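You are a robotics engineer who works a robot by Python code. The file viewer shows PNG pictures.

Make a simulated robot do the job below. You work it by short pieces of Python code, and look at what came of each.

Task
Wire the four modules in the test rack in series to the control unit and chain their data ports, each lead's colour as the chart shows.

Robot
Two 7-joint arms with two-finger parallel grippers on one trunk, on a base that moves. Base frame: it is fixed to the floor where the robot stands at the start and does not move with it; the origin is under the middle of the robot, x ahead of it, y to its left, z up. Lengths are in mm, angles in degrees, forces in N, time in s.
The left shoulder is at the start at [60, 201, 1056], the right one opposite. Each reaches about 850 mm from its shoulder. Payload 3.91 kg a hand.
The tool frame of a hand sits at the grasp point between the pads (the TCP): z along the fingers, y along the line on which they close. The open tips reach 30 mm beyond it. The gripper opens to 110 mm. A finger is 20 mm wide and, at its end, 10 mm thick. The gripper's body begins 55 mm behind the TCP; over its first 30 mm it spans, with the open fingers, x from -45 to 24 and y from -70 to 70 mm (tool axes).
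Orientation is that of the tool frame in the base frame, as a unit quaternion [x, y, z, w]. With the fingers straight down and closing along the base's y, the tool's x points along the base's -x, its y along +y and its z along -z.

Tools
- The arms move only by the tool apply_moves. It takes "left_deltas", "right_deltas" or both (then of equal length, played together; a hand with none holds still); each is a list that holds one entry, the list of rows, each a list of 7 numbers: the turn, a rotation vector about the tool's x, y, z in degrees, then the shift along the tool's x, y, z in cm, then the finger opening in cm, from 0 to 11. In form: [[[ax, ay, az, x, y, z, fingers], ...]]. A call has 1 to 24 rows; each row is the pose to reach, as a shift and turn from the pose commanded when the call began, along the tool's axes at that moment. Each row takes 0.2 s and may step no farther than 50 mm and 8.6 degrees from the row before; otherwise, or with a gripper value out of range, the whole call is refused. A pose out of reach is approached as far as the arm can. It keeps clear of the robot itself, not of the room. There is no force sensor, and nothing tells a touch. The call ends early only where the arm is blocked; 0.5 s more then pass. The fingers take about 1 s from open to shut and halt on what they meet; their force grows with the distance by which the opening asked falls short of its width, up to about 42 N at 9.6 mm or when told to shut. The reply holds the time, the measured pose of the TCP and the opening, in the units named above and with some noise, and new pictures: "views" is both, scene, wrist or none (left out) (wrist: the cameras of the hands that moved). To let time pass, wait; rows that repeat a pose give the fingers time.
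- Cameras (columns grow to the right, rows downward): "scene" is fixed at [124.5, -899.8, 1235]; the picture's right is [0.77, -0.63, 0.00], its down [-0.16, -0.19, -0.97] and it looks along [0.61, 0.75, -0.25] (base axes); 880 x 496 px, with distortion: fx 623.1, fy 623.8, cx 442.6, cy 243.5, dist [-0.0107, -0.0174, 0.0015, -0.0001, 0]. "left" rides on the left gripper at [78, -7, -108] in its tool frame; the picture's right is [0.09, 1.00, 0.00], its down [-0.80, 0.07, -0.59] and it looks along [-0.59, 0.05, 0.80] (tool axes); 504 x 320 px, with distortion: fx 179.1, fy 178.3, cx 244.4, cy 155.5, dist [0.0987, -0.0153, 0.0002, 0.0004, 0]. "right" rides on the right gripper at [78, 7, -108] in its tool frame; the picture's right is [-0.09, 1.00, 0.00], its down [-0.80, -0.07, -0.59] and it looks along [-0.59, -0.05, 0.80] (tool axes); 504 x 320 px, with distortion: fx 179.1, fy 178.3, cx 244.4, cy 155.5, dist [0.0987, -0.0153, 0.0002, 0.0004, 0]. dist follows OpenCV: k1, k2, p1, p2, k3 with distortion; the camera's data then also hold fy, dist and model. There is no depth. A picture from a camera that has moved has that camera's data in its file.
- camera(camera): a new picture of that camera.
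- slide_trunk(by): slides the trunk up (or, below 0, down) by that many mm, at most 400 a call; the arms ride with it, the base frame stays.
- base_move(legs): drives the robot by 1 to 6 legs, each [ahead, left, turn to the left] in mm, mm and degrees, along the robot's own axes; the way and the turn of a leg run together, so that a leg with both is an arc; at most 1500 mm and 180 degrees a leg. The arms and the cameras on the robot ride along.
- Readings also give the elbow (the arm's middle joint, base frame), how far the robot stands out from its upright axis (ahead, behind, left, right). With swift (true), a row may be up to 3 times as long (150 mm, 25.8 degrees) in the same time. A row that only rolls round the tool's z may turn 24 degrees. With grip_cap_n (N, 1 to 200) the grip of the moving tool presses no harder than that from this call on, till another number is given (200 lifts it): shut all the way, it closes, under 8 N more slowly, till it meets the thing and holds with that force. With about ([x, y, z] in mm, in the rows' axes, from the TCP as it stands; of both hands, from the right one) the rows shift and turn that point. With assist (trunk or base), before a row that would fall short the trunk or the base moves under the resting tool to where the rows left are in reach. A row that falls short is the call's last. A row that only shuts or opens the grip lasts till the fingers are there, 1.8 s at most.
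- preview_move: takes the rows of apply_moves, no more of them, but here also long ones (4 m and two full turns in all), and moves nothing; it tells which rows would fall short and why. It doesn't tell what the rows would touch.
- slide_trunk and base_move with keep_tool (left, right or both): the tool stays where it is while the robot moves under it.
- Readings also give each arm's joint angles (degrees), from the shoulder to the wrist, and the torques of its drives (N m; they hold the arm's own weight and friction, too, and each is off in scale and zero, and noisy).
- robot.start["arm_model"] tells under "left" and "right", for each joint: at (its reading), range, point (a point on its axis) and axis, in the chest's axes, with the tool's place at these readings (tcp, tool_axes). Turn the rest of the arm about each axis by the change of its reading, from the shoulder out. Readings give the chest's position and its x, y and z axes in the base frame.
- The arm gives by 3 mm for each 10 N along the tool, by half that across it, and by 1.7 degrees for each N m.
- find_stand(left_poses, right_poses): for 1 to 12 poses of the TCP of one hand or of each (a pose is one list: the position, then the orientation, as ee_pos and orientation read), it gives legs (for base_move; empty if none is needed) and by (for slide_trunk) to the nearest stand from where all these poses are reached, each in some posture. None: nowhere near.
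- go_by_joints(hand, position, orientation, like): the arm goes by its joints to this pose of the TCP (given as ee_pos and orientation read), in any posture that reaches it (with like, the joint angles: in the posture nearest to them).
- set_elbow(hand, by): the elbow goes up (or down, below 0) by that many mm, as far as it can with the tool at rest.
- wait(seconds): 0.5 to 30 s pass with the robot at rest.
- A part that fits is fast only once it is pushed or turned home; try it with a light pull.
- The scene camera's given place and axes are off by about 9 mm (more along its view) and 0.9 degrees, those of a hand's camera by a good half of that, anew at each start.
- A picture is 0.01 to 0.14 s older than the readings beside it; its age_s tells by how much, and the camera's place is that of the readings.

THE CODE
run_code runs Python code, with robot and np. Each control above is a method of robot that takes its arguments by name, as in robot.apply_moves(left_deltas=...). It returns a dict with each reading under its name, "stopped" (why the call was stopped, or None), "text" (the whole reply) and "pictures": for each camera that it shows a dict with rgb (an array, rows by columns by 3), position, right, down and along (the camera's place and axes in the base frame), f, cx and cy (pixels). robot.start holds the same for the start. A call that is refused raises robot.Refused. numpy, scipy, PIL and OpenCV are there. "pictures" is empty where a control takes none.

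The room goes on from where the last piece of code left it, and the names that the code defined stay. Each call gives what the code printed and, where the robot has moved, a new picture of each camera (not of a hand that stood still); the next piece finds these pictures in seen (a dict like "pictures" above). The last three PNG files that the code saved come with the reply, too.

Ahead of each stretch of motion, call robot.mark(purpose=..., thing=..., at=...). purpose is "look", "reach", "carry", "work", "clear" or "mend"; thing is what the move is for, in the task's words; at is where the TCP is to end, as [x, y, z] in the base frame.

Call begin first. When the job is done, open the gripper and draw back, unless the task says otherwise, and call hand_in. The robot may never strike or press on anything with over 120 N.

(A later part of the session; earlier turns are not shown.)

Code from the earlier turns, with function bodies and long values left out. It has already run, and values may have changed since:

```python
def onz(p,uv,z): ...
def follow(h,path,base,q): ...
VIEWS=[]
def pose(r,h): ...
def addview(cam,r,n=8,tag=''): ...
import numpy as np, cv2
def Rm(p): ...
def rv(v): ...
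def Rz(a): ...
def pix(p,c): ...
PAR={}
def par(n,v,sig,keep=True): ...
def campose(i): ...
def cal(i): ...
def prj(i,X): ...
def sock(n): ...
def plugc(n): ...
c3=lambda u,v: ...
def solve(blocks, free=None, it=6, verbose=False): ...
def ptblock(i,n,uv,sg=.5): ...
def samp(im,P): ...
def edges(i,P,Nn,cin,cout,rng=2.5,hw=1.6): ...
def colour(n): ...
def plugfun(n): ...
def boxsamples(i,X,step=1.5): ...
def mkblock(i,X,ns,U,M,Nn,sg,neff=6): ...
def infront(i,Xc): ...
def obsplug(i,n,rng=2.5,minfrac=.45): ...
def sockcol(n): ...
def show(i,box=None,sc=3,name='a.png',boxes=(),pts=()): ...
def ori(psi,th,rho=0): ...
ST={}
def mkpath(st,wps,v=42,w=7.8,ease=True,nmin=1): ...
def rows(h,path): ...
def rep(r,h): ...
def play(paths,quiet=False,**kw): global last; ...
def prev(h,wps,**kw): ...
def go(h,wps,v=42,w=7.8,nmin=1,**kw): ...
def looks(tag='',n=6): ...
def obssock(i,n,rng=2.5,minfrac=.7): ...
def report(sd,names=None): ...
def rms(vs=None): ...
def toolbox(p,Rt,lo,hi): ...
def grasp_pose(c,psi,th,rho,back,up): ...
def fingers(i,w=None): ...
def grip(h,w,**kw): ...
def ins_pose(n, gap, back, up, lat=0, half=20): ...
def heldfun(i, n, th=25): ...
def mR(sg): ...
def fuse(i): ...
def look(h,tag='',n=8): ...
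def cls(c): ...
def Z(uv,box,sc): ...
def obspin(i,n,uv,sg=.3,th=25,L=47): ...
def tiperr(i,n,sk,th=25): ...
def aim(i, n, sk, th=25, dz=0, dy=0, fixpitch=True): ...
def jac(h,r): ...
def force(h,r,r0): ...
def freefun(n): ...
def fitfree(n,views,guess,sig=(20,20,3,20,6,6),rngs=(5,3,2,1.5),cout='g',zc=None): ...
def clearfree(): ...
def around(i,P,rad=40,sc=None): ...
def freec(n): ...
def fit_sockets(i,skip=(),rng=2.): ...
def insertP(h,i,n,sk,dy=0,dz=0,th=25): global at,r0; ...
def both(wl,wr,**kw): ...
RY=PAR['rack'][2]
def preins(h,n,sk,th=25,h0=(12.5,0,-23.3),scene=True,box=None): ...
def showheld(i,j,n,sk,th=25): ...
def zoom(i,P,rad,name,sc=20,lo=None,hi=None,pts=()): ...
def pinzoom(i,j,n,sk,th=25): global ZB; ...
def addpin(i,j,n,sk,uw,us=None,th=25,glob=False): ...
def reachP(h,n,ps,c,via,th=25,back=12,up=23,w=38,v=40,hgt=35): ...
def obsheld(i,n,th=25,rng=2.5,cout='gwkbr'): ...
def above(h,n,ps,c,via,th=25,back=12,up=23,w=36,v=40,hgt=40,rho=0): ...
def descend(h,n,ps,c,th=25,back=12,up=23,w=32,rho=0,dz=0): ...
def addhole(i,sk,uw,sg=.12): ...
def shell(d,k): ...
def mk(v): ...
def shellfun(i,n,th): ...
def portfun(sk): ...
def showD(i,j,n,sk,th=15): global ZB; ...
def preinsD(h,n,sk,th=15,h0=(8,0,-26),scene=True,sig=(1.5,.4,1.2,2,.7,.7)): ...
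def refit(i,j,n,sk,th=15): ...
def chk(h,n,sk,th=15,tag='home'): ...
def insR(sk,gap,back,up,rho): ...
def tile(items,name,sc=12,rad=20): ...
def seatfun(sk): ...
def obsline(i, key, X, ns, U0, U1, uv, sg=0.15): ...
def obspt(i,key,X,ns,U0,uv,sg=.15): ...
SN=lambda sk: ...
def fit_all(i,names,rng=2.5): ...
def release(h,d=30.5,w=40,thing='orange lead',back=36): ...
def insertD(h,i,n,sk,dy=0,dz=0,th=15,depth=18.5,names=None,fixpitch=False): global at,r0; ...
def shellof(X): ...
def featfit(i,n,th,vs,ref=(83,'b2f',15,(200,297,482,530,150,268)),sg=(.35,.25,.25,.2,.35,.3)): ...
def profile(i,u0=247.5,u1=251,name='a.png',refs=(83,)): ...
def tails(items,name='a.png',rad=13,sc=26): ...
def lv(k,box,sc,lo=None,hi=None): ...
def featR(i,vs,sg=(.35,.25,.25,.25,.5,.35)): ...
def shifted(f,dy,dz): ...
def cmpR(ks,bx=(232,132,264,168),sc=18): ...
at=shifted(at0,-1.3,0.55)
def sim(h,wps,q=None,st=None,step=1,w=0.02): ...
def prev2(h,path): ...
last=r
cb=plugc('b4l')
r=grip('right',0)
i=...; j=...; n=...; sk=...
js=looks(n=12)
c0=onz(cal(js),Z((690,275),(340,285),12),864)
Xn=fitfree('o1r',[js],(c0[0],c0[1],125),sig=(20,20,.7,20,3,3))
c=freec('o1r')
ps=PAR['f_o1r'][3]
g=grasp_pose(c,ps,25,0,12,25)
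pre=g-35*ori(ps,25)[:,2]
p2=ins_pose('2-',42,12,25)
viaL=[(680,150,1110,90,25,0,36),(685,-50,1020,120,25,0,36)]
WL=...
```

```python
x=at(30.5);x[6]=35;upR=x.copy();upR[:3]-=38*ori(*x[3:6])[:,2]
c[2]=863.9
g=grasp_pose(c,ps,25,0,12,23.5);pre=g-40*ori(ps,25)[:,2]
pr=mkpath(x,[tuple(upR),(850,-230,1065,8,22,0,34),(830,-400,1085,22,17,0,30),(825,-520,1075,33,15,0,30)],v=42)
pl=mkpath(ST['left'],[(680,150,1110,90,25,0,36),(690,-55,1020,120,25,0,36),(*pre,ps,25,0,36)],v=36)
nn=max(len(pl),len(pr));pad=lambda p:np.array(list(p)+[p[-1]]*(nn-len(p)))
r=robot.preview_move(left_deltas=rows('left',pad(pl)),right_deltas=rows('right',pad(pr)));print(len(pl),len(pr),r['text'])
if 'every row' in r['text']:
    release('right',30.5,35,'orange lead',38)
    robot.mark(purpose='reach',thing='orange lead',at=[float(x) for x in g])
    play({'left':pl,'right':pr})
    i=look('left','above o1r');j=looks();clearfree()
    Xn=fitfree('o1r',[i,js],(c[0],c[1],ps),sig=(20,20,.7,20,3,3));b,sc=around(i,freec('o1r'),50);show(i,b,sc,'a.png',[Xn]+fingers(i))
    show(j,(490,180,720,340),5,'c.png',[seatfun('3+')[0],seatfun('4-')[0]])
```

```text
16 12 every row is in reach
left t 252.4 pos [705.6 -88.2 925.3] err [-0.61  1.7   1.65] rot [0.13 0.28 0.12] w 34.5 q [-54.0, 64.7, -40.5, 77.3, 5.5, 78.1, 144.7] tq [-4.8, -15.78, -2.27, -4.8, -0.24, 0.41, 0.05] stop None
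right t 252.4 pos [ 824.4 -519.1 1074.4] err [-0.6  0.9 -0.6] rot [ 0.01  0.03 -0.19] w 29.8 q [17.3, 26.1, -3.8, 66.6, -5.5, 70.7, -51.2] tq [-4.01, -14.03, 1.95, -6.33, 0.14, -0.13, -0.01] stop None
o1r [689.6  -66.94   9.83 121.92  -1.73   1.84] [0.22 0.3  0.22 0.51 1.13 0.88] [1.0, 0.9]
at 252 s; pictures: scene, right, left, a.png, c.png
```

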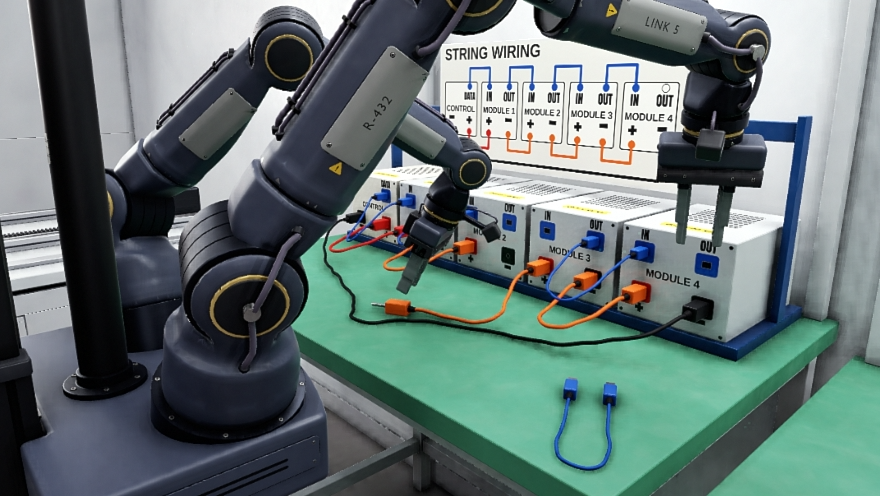

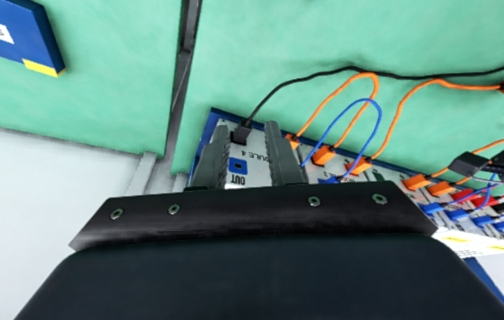

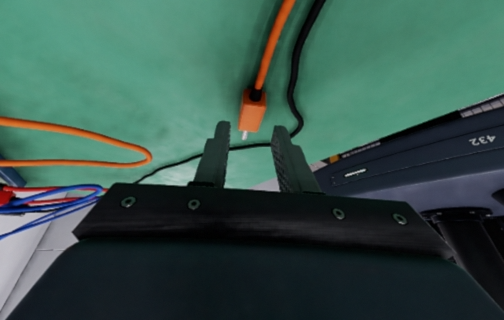

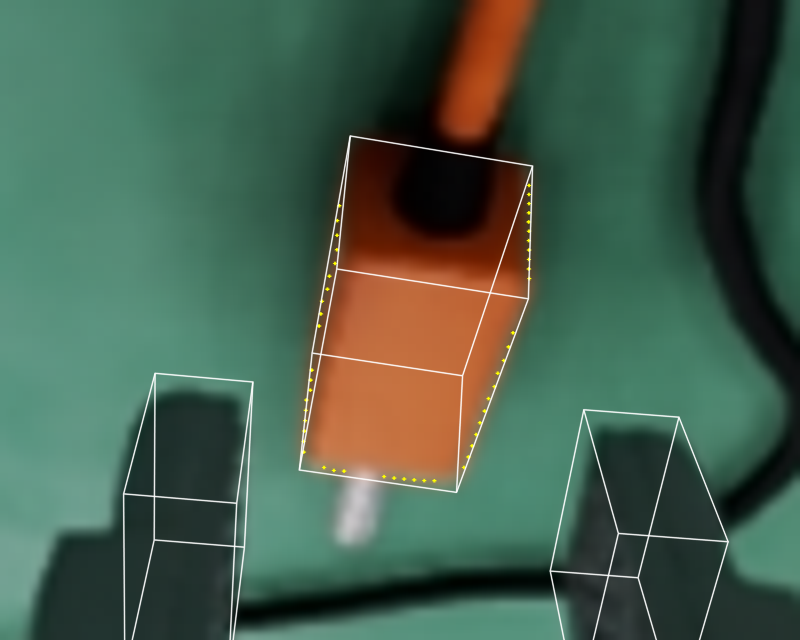

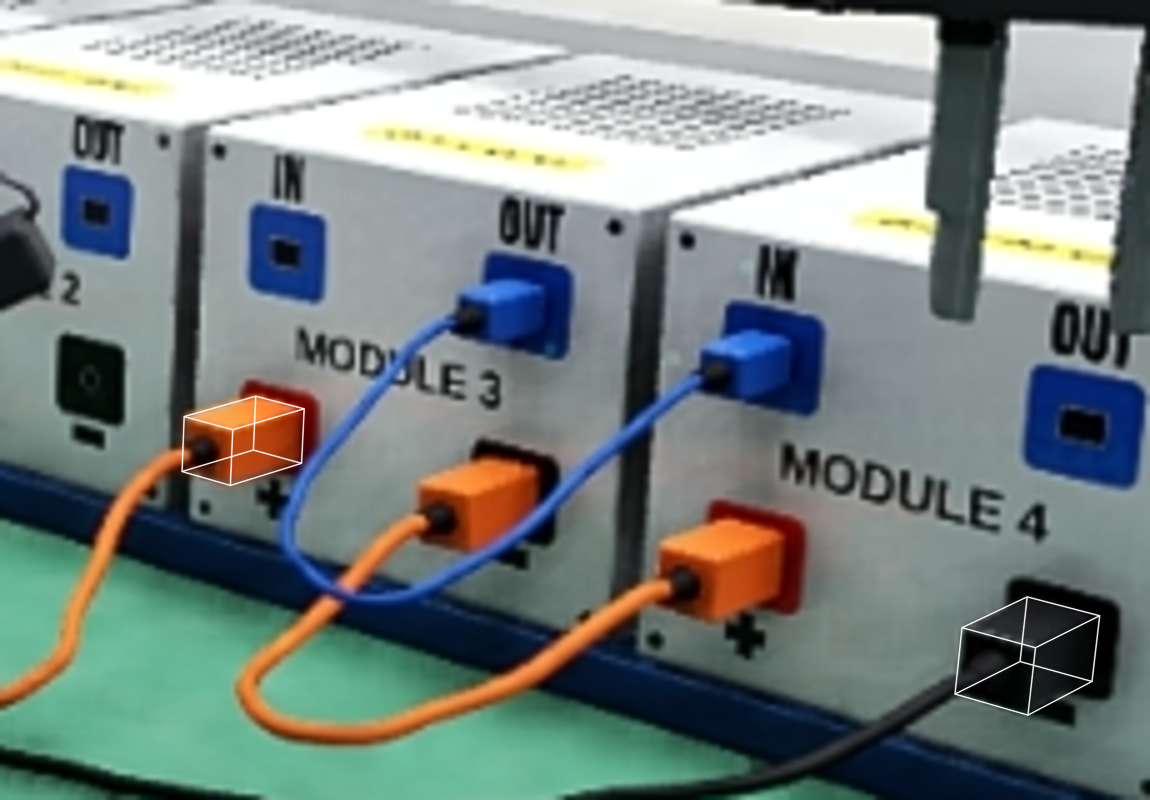

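```python
c=freec('o1r');c[2]=863.9;ps=122.3
r=descend('left','o1r',ps,c,th=25,back=12,up=23,w=36)
if 19.5<r['left_width']<23:
    n='o1r';sk='2-'
    p2=ins_pose(sk,42,12.3,24.5)
    robot.mark(purpose='carry',thing='orange lead',at=[float(x) for x in p2])
    go('left',[(708,-68,935,102,25,0,0),(775,-70,958,45,25,0,0),(*p2,RY,25,0,0)],v=36)
    i,j=preins('left',n,sk,h0=(12.3,0,-24.5));pinzoom(i,j,n,sk)
```

```text
left t 253.8 pos [696.1 -77.9 886.3] err [ 0.2  -0.19 -0.6 ] rot [0.   0.28 0.21] w 34.5 q [-53.6, 66.5, -39.5, 82.7, 5.2, 70.3, 142.7] tq [-4.88, -15.7, -2.2, -4.41, -0.22, 0.37, 0.08] stop None
left t 254.8 pos [695.4 -78.2 886.3] err [-0.5  -0.49 -0.6 ] rot [-0.27 -0.21  0.15] w 20.4 q [-53.7, 66.2, -39.5, 83.0, 5.3, 69.8, 142.7] tq [-4.53, -16.01, -2.27, -3.94, -0.26, 0.37, 0.03] stop None
left t 258.6 pos [859.1 -86.  944.2] err [0.97 1.24 2.31] rot [ 0.08 -0.2  -0.27] w 20.7 q [-33.3, 52.1, -14.2, 80.2, -29.2, 36.5, 43.7] tq [-5.81, -17.0, 0.66, -5.28, -0.23, -0.44, 0.04] stop None
151 152 []
v151 [ 0.1  -0.16 -0.15  0.    0.   -0.  ] [0.48 0.52 0.4  0.06 0.06 0.06]
h_o1r [ 12.49  -0.17 -23.69   0.14   0.62   0.32] [0.57 0.2  0.42 0.8  0.58 0.74]
{(151, 'ho1r'): 0.8, (152, 'ho1r'): 0.9}
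tip [-11.27   1.39   3.53] front [-41.08   1.24   3.37] yaw 0.28 pitch 0.3
(453, 233, 517, 285) 12.5
  mark [306. 303.]
  mark [264. 358.]
  mark [293. 305.]
  mark [404. 318.]
at 259 s; pictures: scene, left, a.png, b.png, c.png
```

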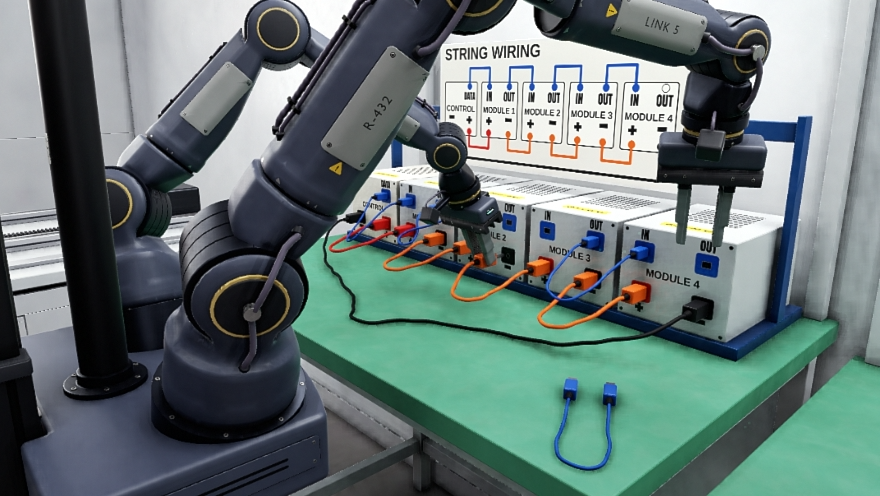

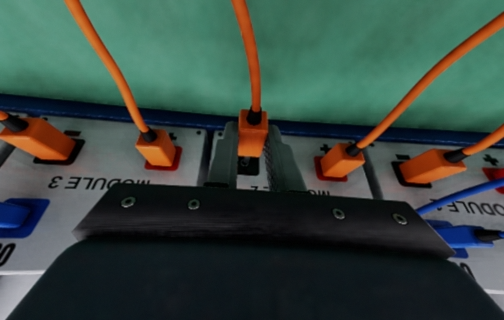

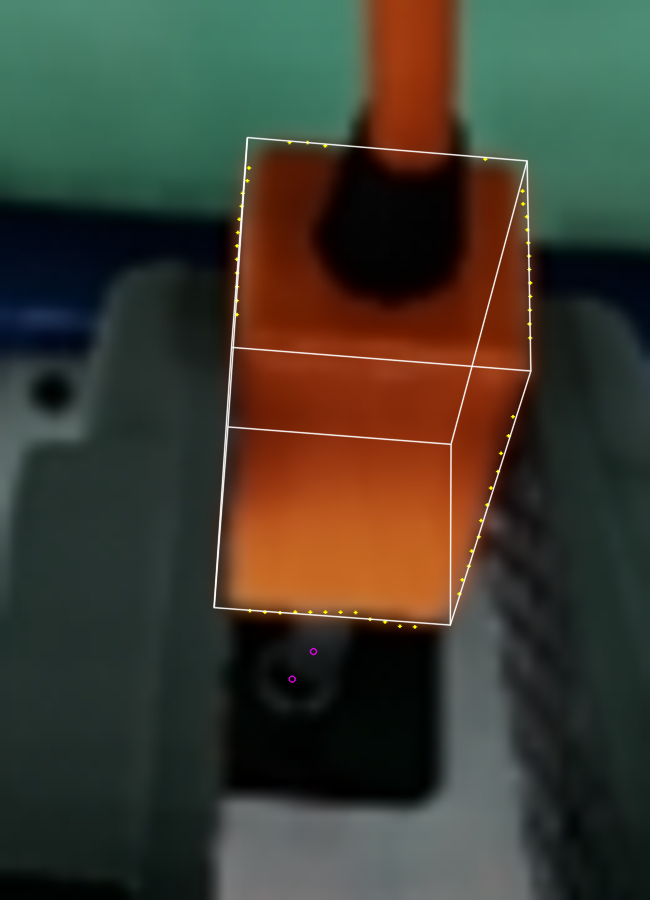

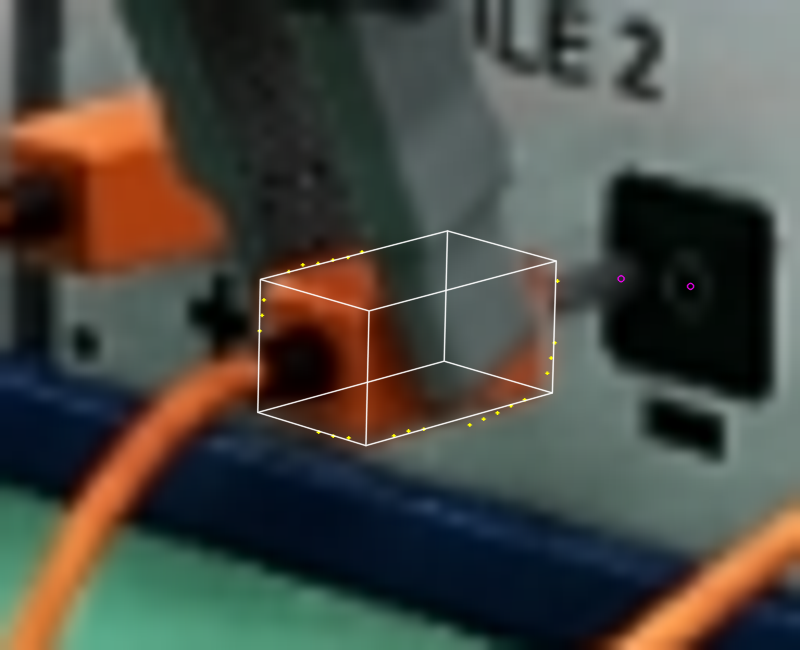

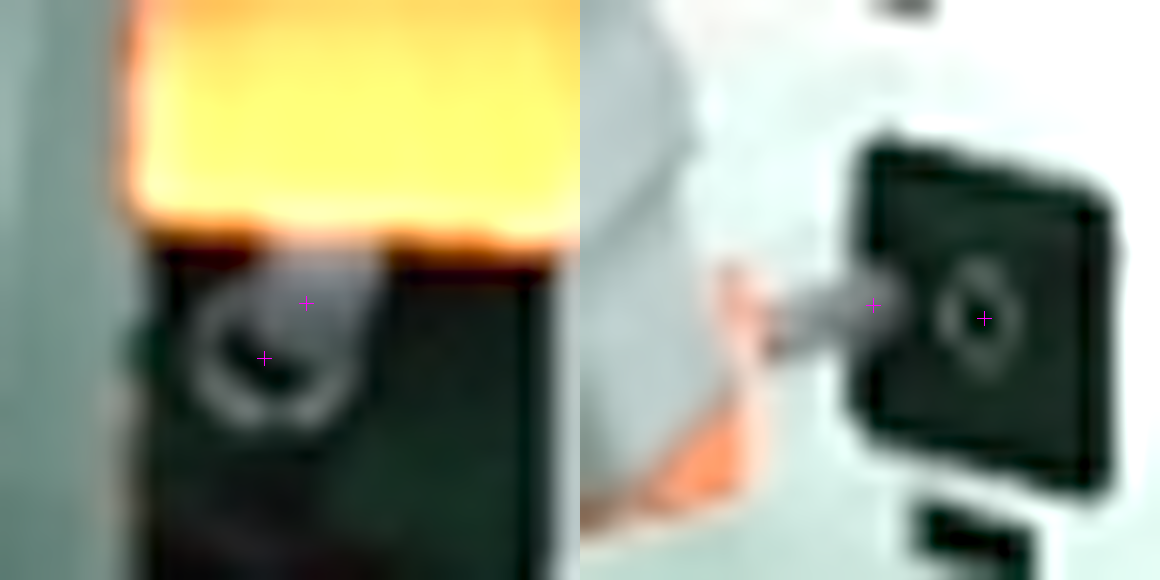

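```python
addhole(i,sk,(276,353));addpin(i,j,n,sk,(315,303),(293,304))
insertP('left',i,n,sk,dz=0.3)
```

```text
v151 [ 0.1  -0.78  0.17 -0.   -0.01 -0.01] [0.45 0.17 0.26 0.06 0.06 0.06]
h_o1r [ 12.36  -0.07 -23.72   0.22   1.02   0.45] [0.48 0.11 0.32 0.44 0.18 0.7 ]
{(151, 'ho1r'): 0.8, (152, 'ho1r'): 0.9, (151, 'hole2-'): 0.4, (151, 'pino1r'): 0.1, (152, 'pino1r'): 0.1}
tip [-11.44   1.2    3.89] front [-41.24   0.86   3.69] yaw 0.67 pitch 0.38
tip [-11.44   1.2    3.89] front [-41.24   0.86   3.69] yaw 0.67 pitch 0.38
F entry [ 0.34 -0.66 -0.4 ]
left t 261.3 pos [900.6 -84.9 939.9] err [-6.03 -0.73  1.19] rot [0.1  0.49 0.17] w 20.7 q [-28.4, 57.7, -11.3, 68.3, -27.1, 41.5, 37.9] tq [-4.1, -16.99, -1.18, -9.71, -1.12, -2.93, -0.01] stop None
F home [16.82 -2.29 -3.58]
153 []
{(153, 'ho1r'): 1.1}
tip [29.88 -0.06 -0.7 ] front [ 0.08 -0.29 -0.63] yaw 0.43 pitch -0.13
at 261 s; pictures: scene, left, a.png
```

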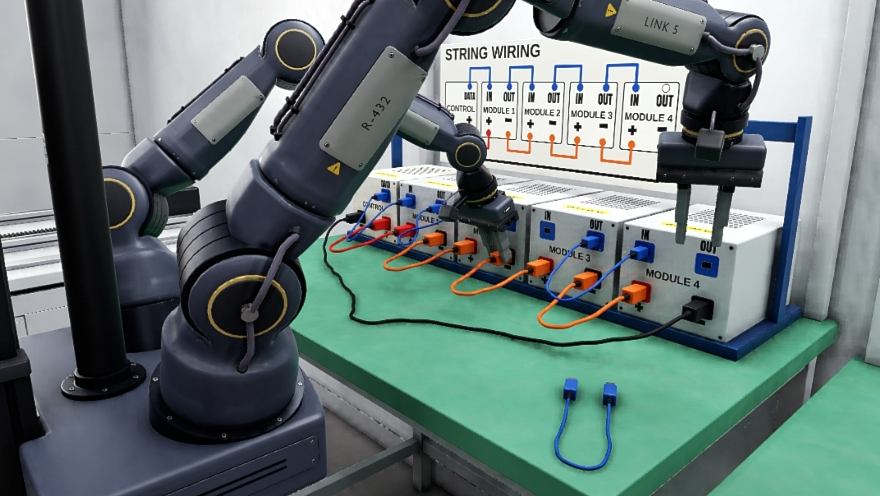

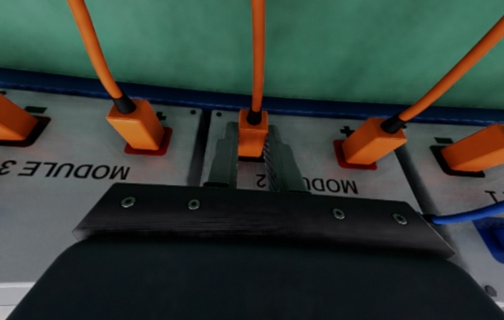

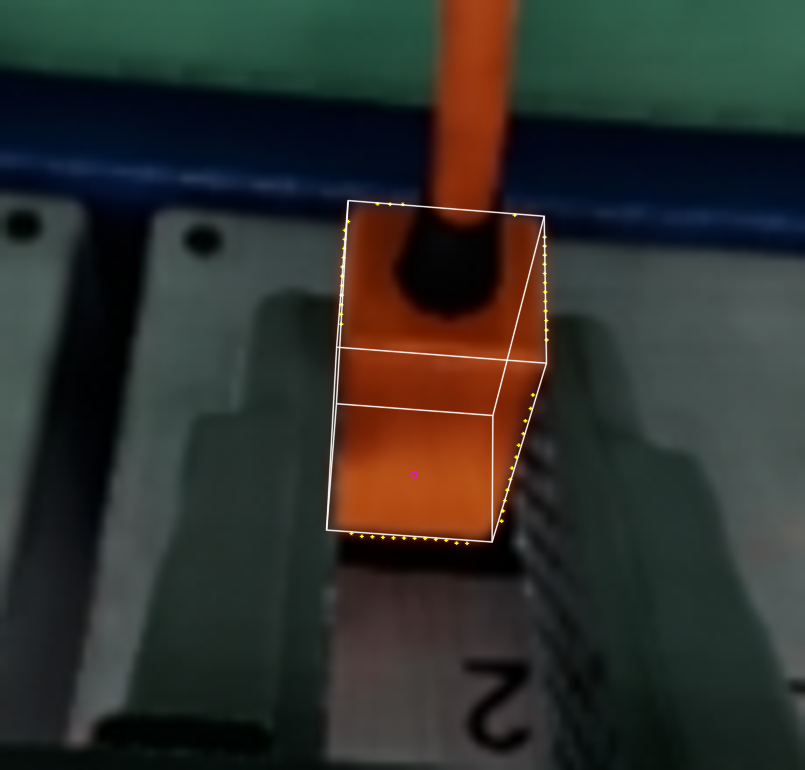

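```python
js=looks(n=12);clearfree()
Xa=fitfree('b4l',[js],(699.4,-438.8,35.4),sig=(5,5,.5,3,1,1));Xb=fitfree('b4r',[js],(727.2,-478.1,35.4),sig=(5,5,.5,3,1,1))
show(js,(545,365,635,420),14,'b.png',[Xa,Xb,shellof(Xa),shellof(Xb)])
x=at(30.5);x[6]=35;upL=x.copy();upL[:3]-=38*ori(*x[3:6])[:,2]
cb=freec('b4l')
for th,rho in((15,0),(15,-4),(15,-7),(15,-10),(10,-5),(15,-14)):
    gb=grasp_pose(cb,36,th,rho,8,25.3);print(th,rho,end=' ')
    prev('left',[tuple(upL),(810,-130,1040,12,22,0,32),(720,-300,1020,30,th,rho,30),(*(gb-40*ori(36,th,rho)[:,2]),36,th,rho,30),(*gb,36,th,rho,30),(*(gb-[0,0,3]),36,th,rho,30)])
```

```text
b4l [ 699.01 -439.      7.     35.56    0.08    0.02] [0.92 0.74 0.49 0.82 0.91 0.87] [0.7]
b4r [ 727.   -478.14    7.03   35.54    0.2     0.14] [0.98 0.71 0.49 0.98 0.93 0.93] [0.7]
15 0 15 rows: every row is in reach
15 -4 15 rows: every row is in reach
15 -7 15 rows: every row is in reach
15 -10 15 rows: every row is in reach
10 -5 15 rows: every row is in reach
15 -14 15 rows: every row is in reach
at 261 s; pictures: scene, b.png
```

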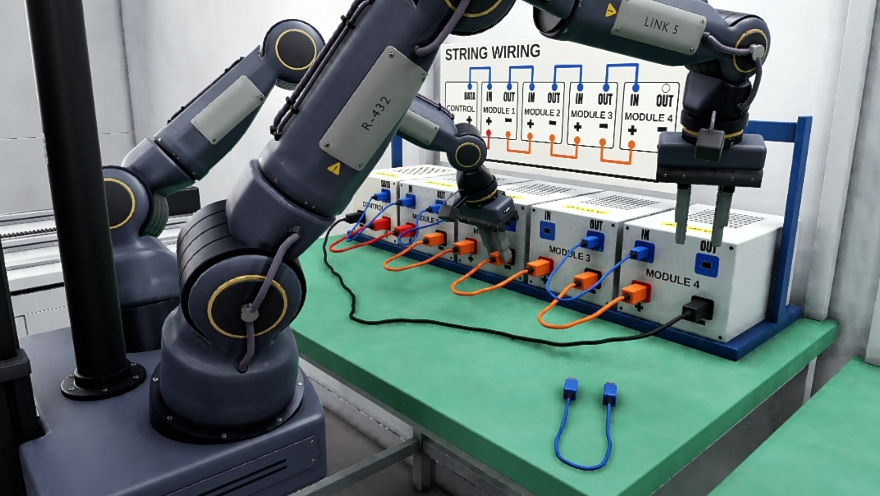

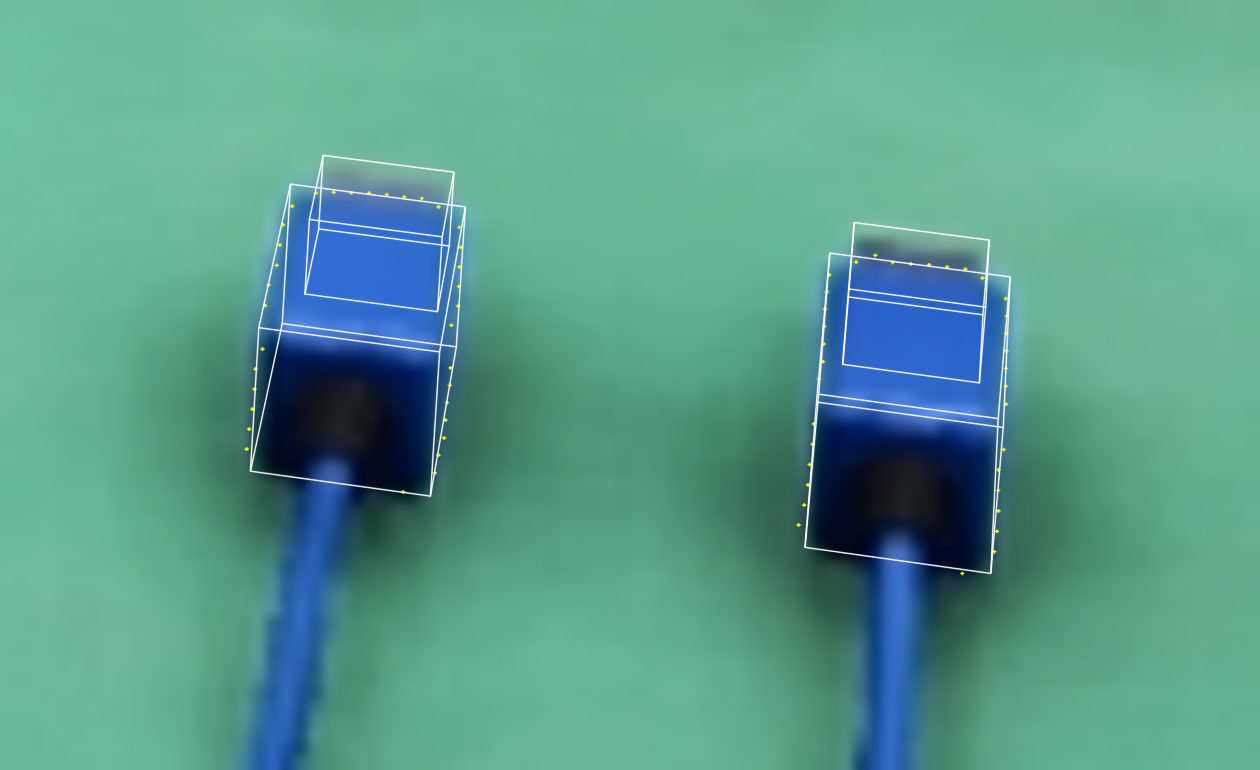

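```python
upL=release('left',30.5,35,'orange lead',38)
RH=-4;cb=freec('b4l');ps=35.5
i=above('left','b4l',ps,cb,[upL,(810,-130,1040,12,22,0,32),(720,-300,1020,30,15,RH,30)],th=15,back=8,up=25.3,w=30,rho=RH)
print(last['chest position'],last['left_elbow'])
j=looks();clearfree()
Xa=fitfree('b4l',[i,js],(*cb[:2],ps),sig=(5,5,.5,3,1,1));b,sc=around(i,freec('b4l'),45);show(i,b,sc,'a.png',[Xa]+fingers(i))
show(j,(440,190,620,310),7,'c.png',[seatfun('3+')[0],seatfun('2-')[0]])
```

```text
left t 265.5 pos [ 682.4 -445.7  926.4] err [0.92 0.32 1.79] rot [ 0.11  0.12 -0.02] w 29.9 q [-64.9, 87.8, -12.7, 29.0, -11.9, 78.6, 96.7] tq [-3.39, -22.23, -0.32, -6.1, -0.24, -0.17, 0.05] stop None
[260.5, -133.9, 1055.4] [468.1, -201.4, 1171.5]
b4l [ 698.26 -440.47    7.6    36.61    0.12    1.25] [0.73 0.55 0.43 0.65 0.92 0.78] [1.1, 1.8]
at 265 s; pictures: scene, left, a.png, c.png
```

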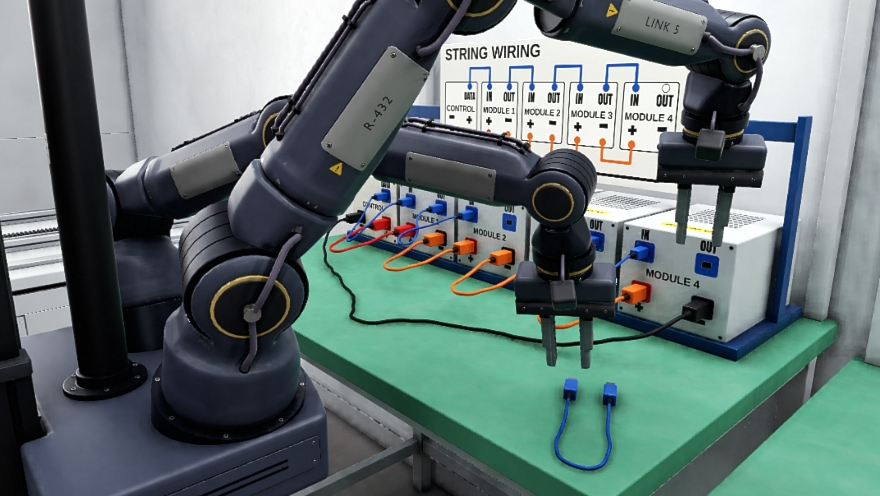

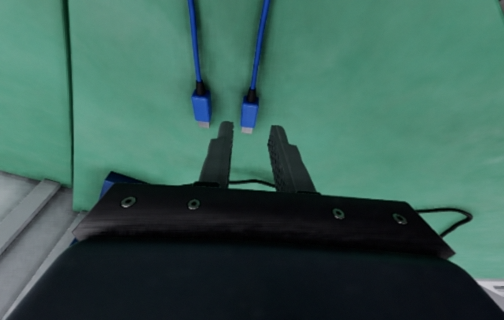

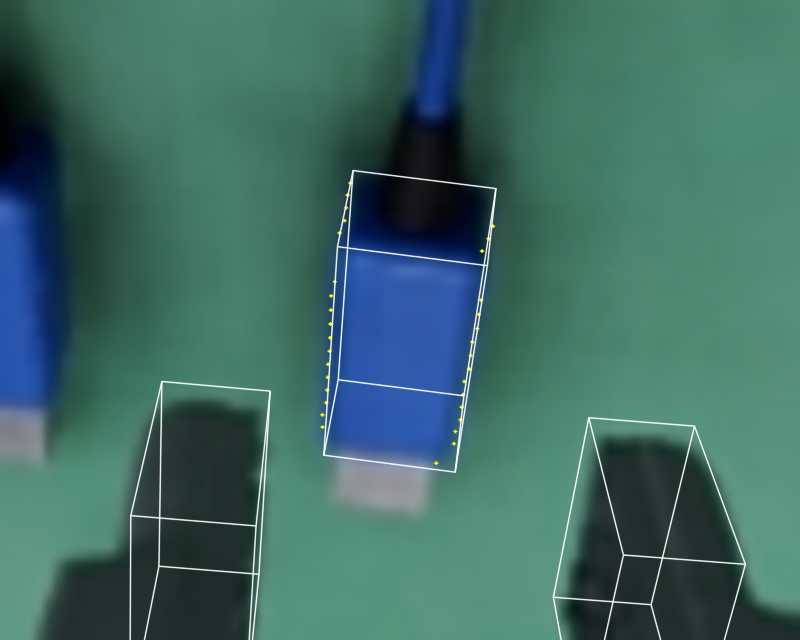

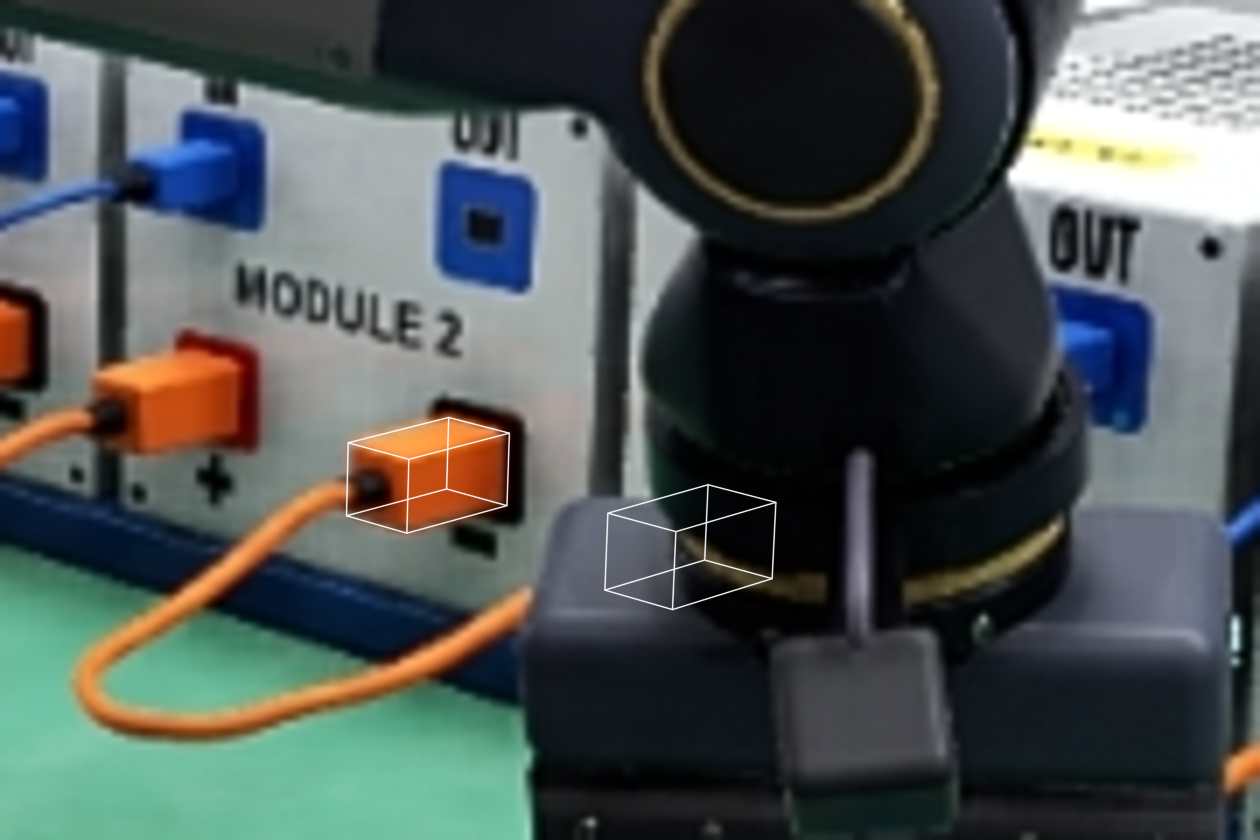

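```python
cb=np.array([698.3,-441.0,860.9]);ps=36
r=descend('left','b4l',ps,cb,th=15,back=8,up=24.8,w=30,rho=RH)
igl=look('left','grasp b4l',10)
if 13.5<r['left_width']<16.5:
    cr_b=freec('b4r');gr=grasp_pose(cr_b,35.5,15,0,8,25.3);prer=gr-50*ori(35.5,15)[:,2]
    pl=mkpath(ST['left'],[(685,-410,908,38,15,-2,0),(670,-322,917,40,15,0,0)],v=28)
    pr=mkpath(ST['right'],[(770,-520,1030,35,15,0,30),(*prer,35.5,15,0,30)],v=26)
    nn=max(len(pl),len(pr));print(len(pl),len(pr))
    r=robot.preview_move(left_deltas=rows('left',pad(pl)),right_deltas=rows('right',pad(pr)));print(r['text'])
    if 'every row' in r['text']:
        robot.mark(purpose='reach',thing='blue lead',at=[float(x) for x in gr])
        play({'left':pl,'right':pr})
        i=look('right','above b4r');j=looks();clearfree()
        Xb=fitfree('b4r',[i],(*cr_b[:2],35.5),sig=(10,10,.5,10,2,2));b,sc=around(i,freec('b4r'),45);show(i,b,sc,'a.png',[Xb,shellof(Xb)]+fingers(i))
        show(j,(560,350,650,420),12,'b.png',[Xb])
```

```text
left t 266.7 pos [ 689.9 -443.1  887.2] err [-0.03  1.68  1.56] rot [ 0.01  0.23 -0.08] w 29.9 q [-63.8, 91.5, -12.9, 28.7, -11.9, 75.3, 97.4] tq [-3.74, -22.87, -0.62, -5.9, -0.27, -0.14, 0.01] stop None
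left t 267.4 pos [ 690.5 -444.4  888.1] err [0.57 0.38 2.46] rot [ 0.12  0.25 -0.03] w 14.6 q [-63.7, 91.8, -12.9, 27.9, -11.9, 75.7, 97.3] tq [-3.58, -22.88, -0.65, -5.97, -0.26, -0.11, 0.02] stop None
6 9
every row is in reach
left t 269.6 pos [ 670.5 -320.3  917.2] err [0.5 1.7 0.2] rot [-0.01 -0.18 -0.  ] w 14.6 q [-63.6, 68.3, -14.0, 68.6, -14.8, 62.1, 99.9] tq [-3.54, -18.12, -0.58, -5.64, -0.24, 0.03, 0.04] stop None
right t 269.6 pos [ 710.1 -489.7  934.6] err [0.15 0.6  0.14] rot [ 0.27  0.14 -0.35] w 29.8 q [23.9, 18.6, -4.7, 105.5, -4.3, 39.2, -59.2] tq [-3.38, -11.73, 1.95, -4.83, 0.05, 0.02, 0.02] stop None
b4r [ 728.88 -472.65    7.11    3.32    0.1    -0.51] [0.48 0.4  0.49 2.72 1.82 1.69] [2.2]
at 270 s; pictures: scene, right, left, a.png, b.png
```

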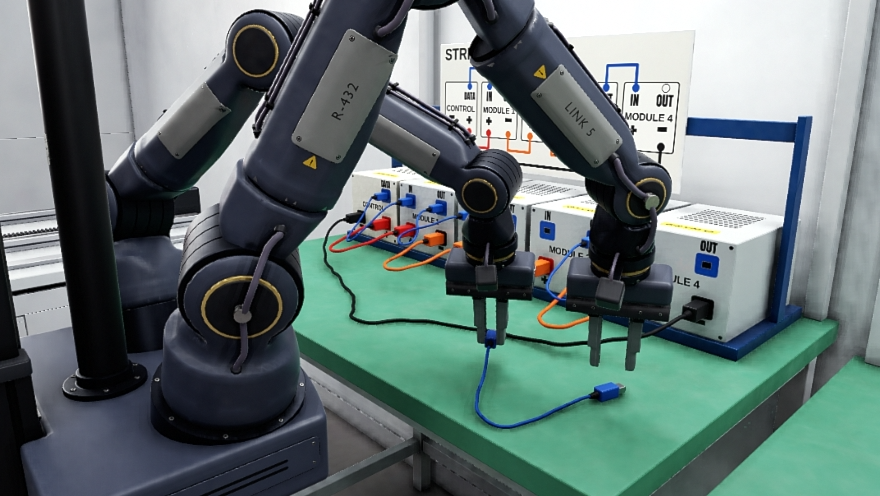

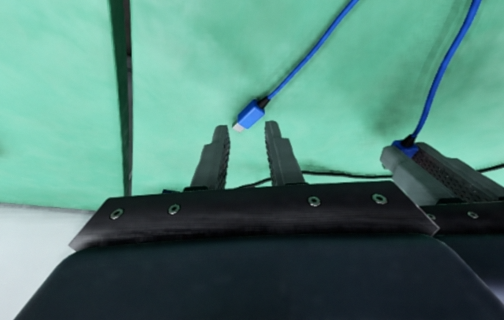

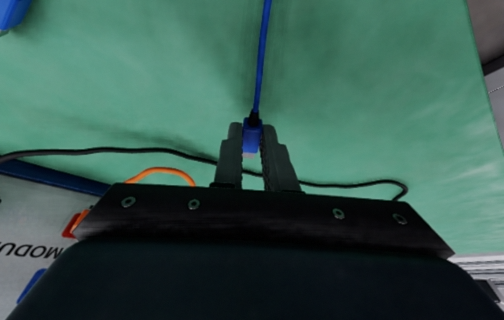

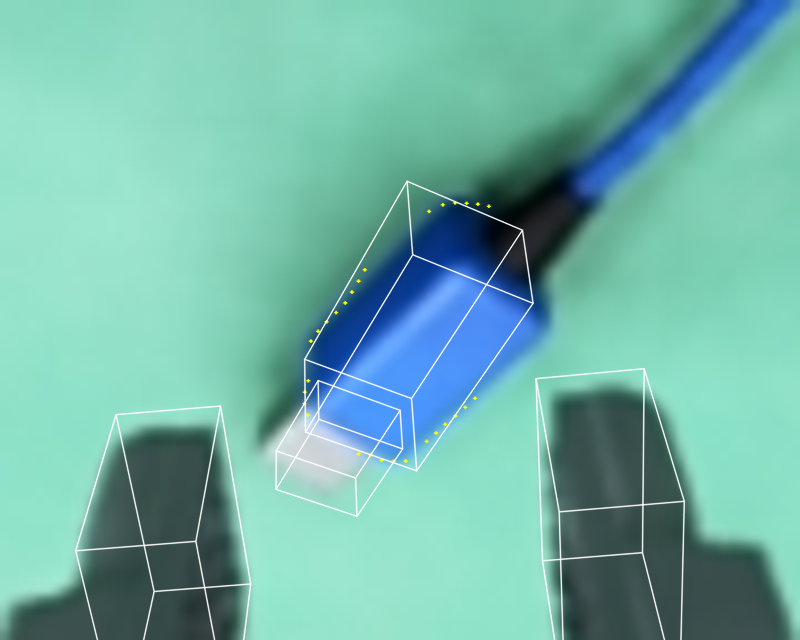

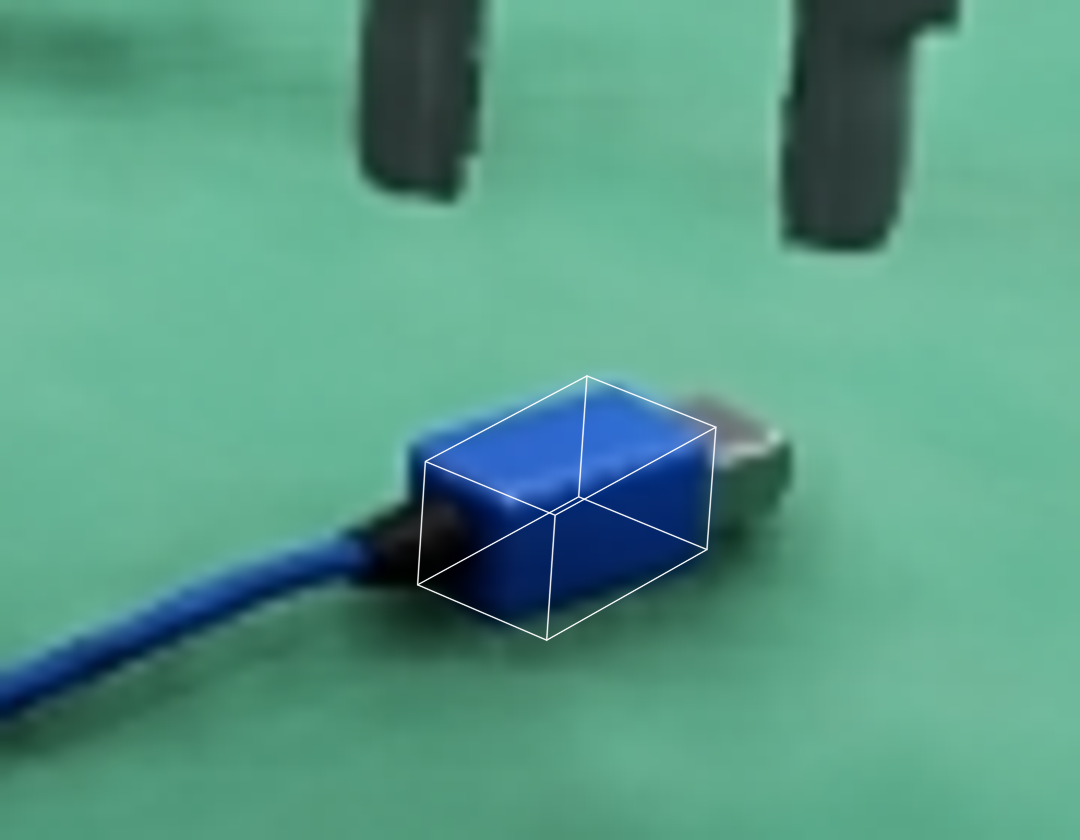

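```python
clearfree();Xb=fitfree('b4r',[i,j],(728,-471,-12),sig=(10,10,.5,10,2,2))
cr_b=freec('b4r');psr=PAR['f_b4r'][3]-8;gr=grasp_pose(cr_b,psr,15,0,8,25.3);prer=gr-42*ori(psr,15)[:,2]
pl=mkpath(ST['left'],[(672,-275,920,22,15,0,0)],v=14)
pr=mkpath(ST['right'],[(*prer,psr,15,0,30)],v=26,w=7.5)
nn=max(len(pl),len(pr));print(len(pl),len(pr))
r=robot.preview_move(left_deltas=rows('left',pad(pl)),right_deltas=rows('right',pad(pr)));print(r['text'])
if 'every row' in r['text']:
    play({'left':pl,'right':pr})
    i=look('right','above b4r');j=looks();clearfree()
    c0=onz(cal(j),np.argwhere((cls(VIEWS[j]['f32'])['b'])[372:410,585:630]).mean(0)[::-1]+[585,372],861);print(c0)
    Xb=fitfree('b4r',[i,j],(*cr_b[:2],psr),sig=(10,10,.5,15,2,2),rngs=(7,5,3,2,1.5));b,sc=around(i,freec('b4r'),45);show(i,b,sc,'a.png',[Xb,shellof(Xb)]+fingers(i))
    show(j,(560,350,650,420),12,'b.png',[Xb])
```

```text
b4r [ 729.09 -471.05    6.87   -7.51   -1.41    0.02] [0.37 0.24 0.3  1.29 1.19 1.48] [1.4, 1.0]
5 8
every row is in reach
left t 271.6 pos [ 671.7 -274.9  920.5] err [-0.3  0.1  0.5] rot [0.11 0.03 0.11] w 14.6 q [-60.2, 59.8, -11.8, 82.8, -20.9, 51.3, 84.4] tq [-3.58, -16.4, -0.03, -5.17, -0.21, -0.04, 0.05] stop None
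right t 271.6 pos [ 711.4 -464.5  928.2] err [0.49 1.51 1.63] rot [-0.15 -0.18 -0.27] w 29.8 q [-5.3, 20.0, -28.4, 113.7, -18.7, 27.0, 11.9] tq [-3.12, -8.88, 1.0, -4.43, -0.08, -0.31, -0.03] stop None
[ 714.69 -450.52  861.  ]
Traceback (most recent call last):
  File "code127", line 11, in <module>
    Xb=fitfree('b4r',[i,j],(*cr_b[:2],psr),sig=(10,10,.5,15,2,2),rngs=(7,5,3,2,1.5));b,sc=around(i,freec('b4r'),45);show(i,b,sc,'a.png',[Xb,shellof(Xb)]+fingers(i))
  File "code23", line 20, in fitfree
    sd=solve(bl,free=['f_'+n],it=4)
  File "code8", line 82, in solve
    if np.abs(d).max()<.01: break
       ~~~~~~~~~~~~~^^
ValueError: zero-size array to reduction operation maximum which has no identity
at 272 s; pictures: scene, right, left
```

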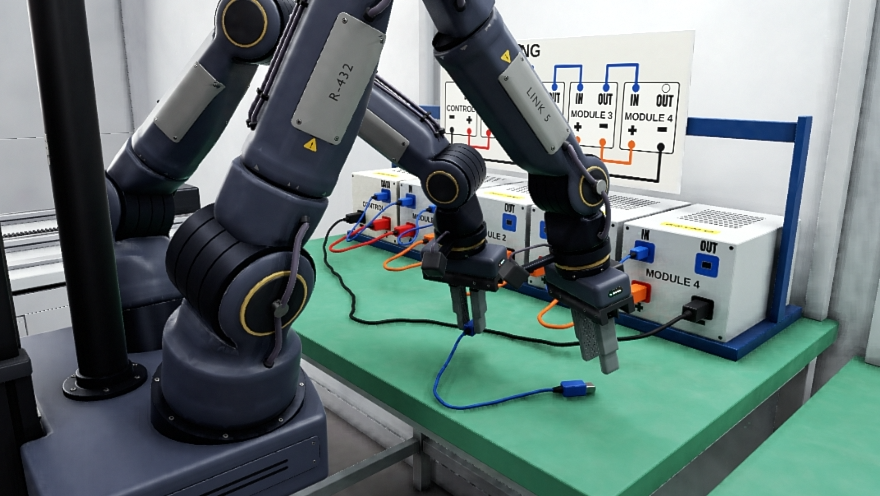

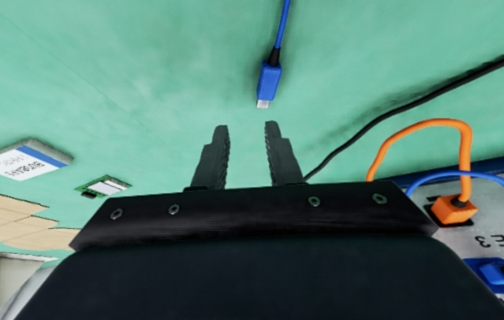

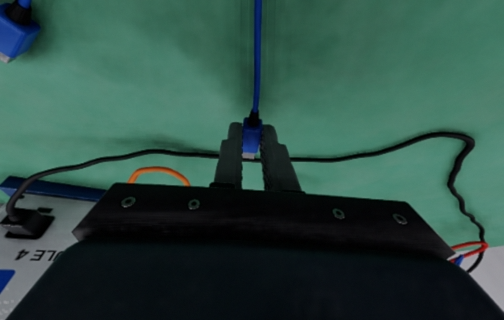

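```python
c0=onz(cal(j),(572,388),861);print(c0);clearfree()
Xb=fitfree('b4r',[i,j],(*c0[:2],-28),sig=(10,10,.5,15,2,2));b,sc=around(i,freec('b4r'),45);show(i,b,sc,'a.png',[Xb,shellof(Xb)])
show(j,(530,355,620,425),12,'b.png',[Xb])
cr_b=freec('b4r');psr=PAR['f_b4r'][3]
def handpts(s):
    R_=ori(*s[3:6]);P=[(x,y,z) for x in np.linspace(-45,24,6) for y in np.linspace(-60,60,9) for z in(-55,-80,-105)]
    P+=[(40*np.cos(a),40*np.sin(a),z) for a in np.arange(0,6.3,.5) for z in(-120,-150,-180)]
    P+=[(50*np.cos(a),50*np.sin(a),z) for a in np.arange(0,6.3,.5) for z in(-205,-240)]
    P+=[(x,y,z) for x in(65,100) for y in(-22,0,22) for z in(-100,-140)]
    return np.array(s[:3])+np.array(P)@R_.T
from scipy.spatial.distance import cdist
gr=grasp_pose(cr_b,psr,15,0,8,25.3)
for rl in(0,-10,-20):
    sL=ST['left'].copy();sL[5]=rl
    print(rl,[round(cdist(handpts(sL),handpts([*(gr+[0,0,dz]),psr+dp,15,0])).min()) for dp in(0,6) for dz in(0,30)])
print(cdist(handpts(ST['left']),handpts(ST['right'])).min())
prer=gr-22*ori(psr,15)[:,2]
prev('right',[(*prer,psr,15,0,30),(*gr,psr,15,0,30)],v=18)
```

```text
[ 701.83 -439.57  861.  ]
b4r [ 703.86 -439.58    6.81  -27.17   -0.51    1.42] [0.24 0.12 0.21 0.76 1.28 0.98] [0.8, 1.0]
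0 [17, 22, 21, 21]
-10 [31, 36, 30, 35]
-20 [43, 47, 40, 45]
53.53166779361256
5 rows: every row is in reach
at 272 s; pictures: scene, a.png, b.png
```

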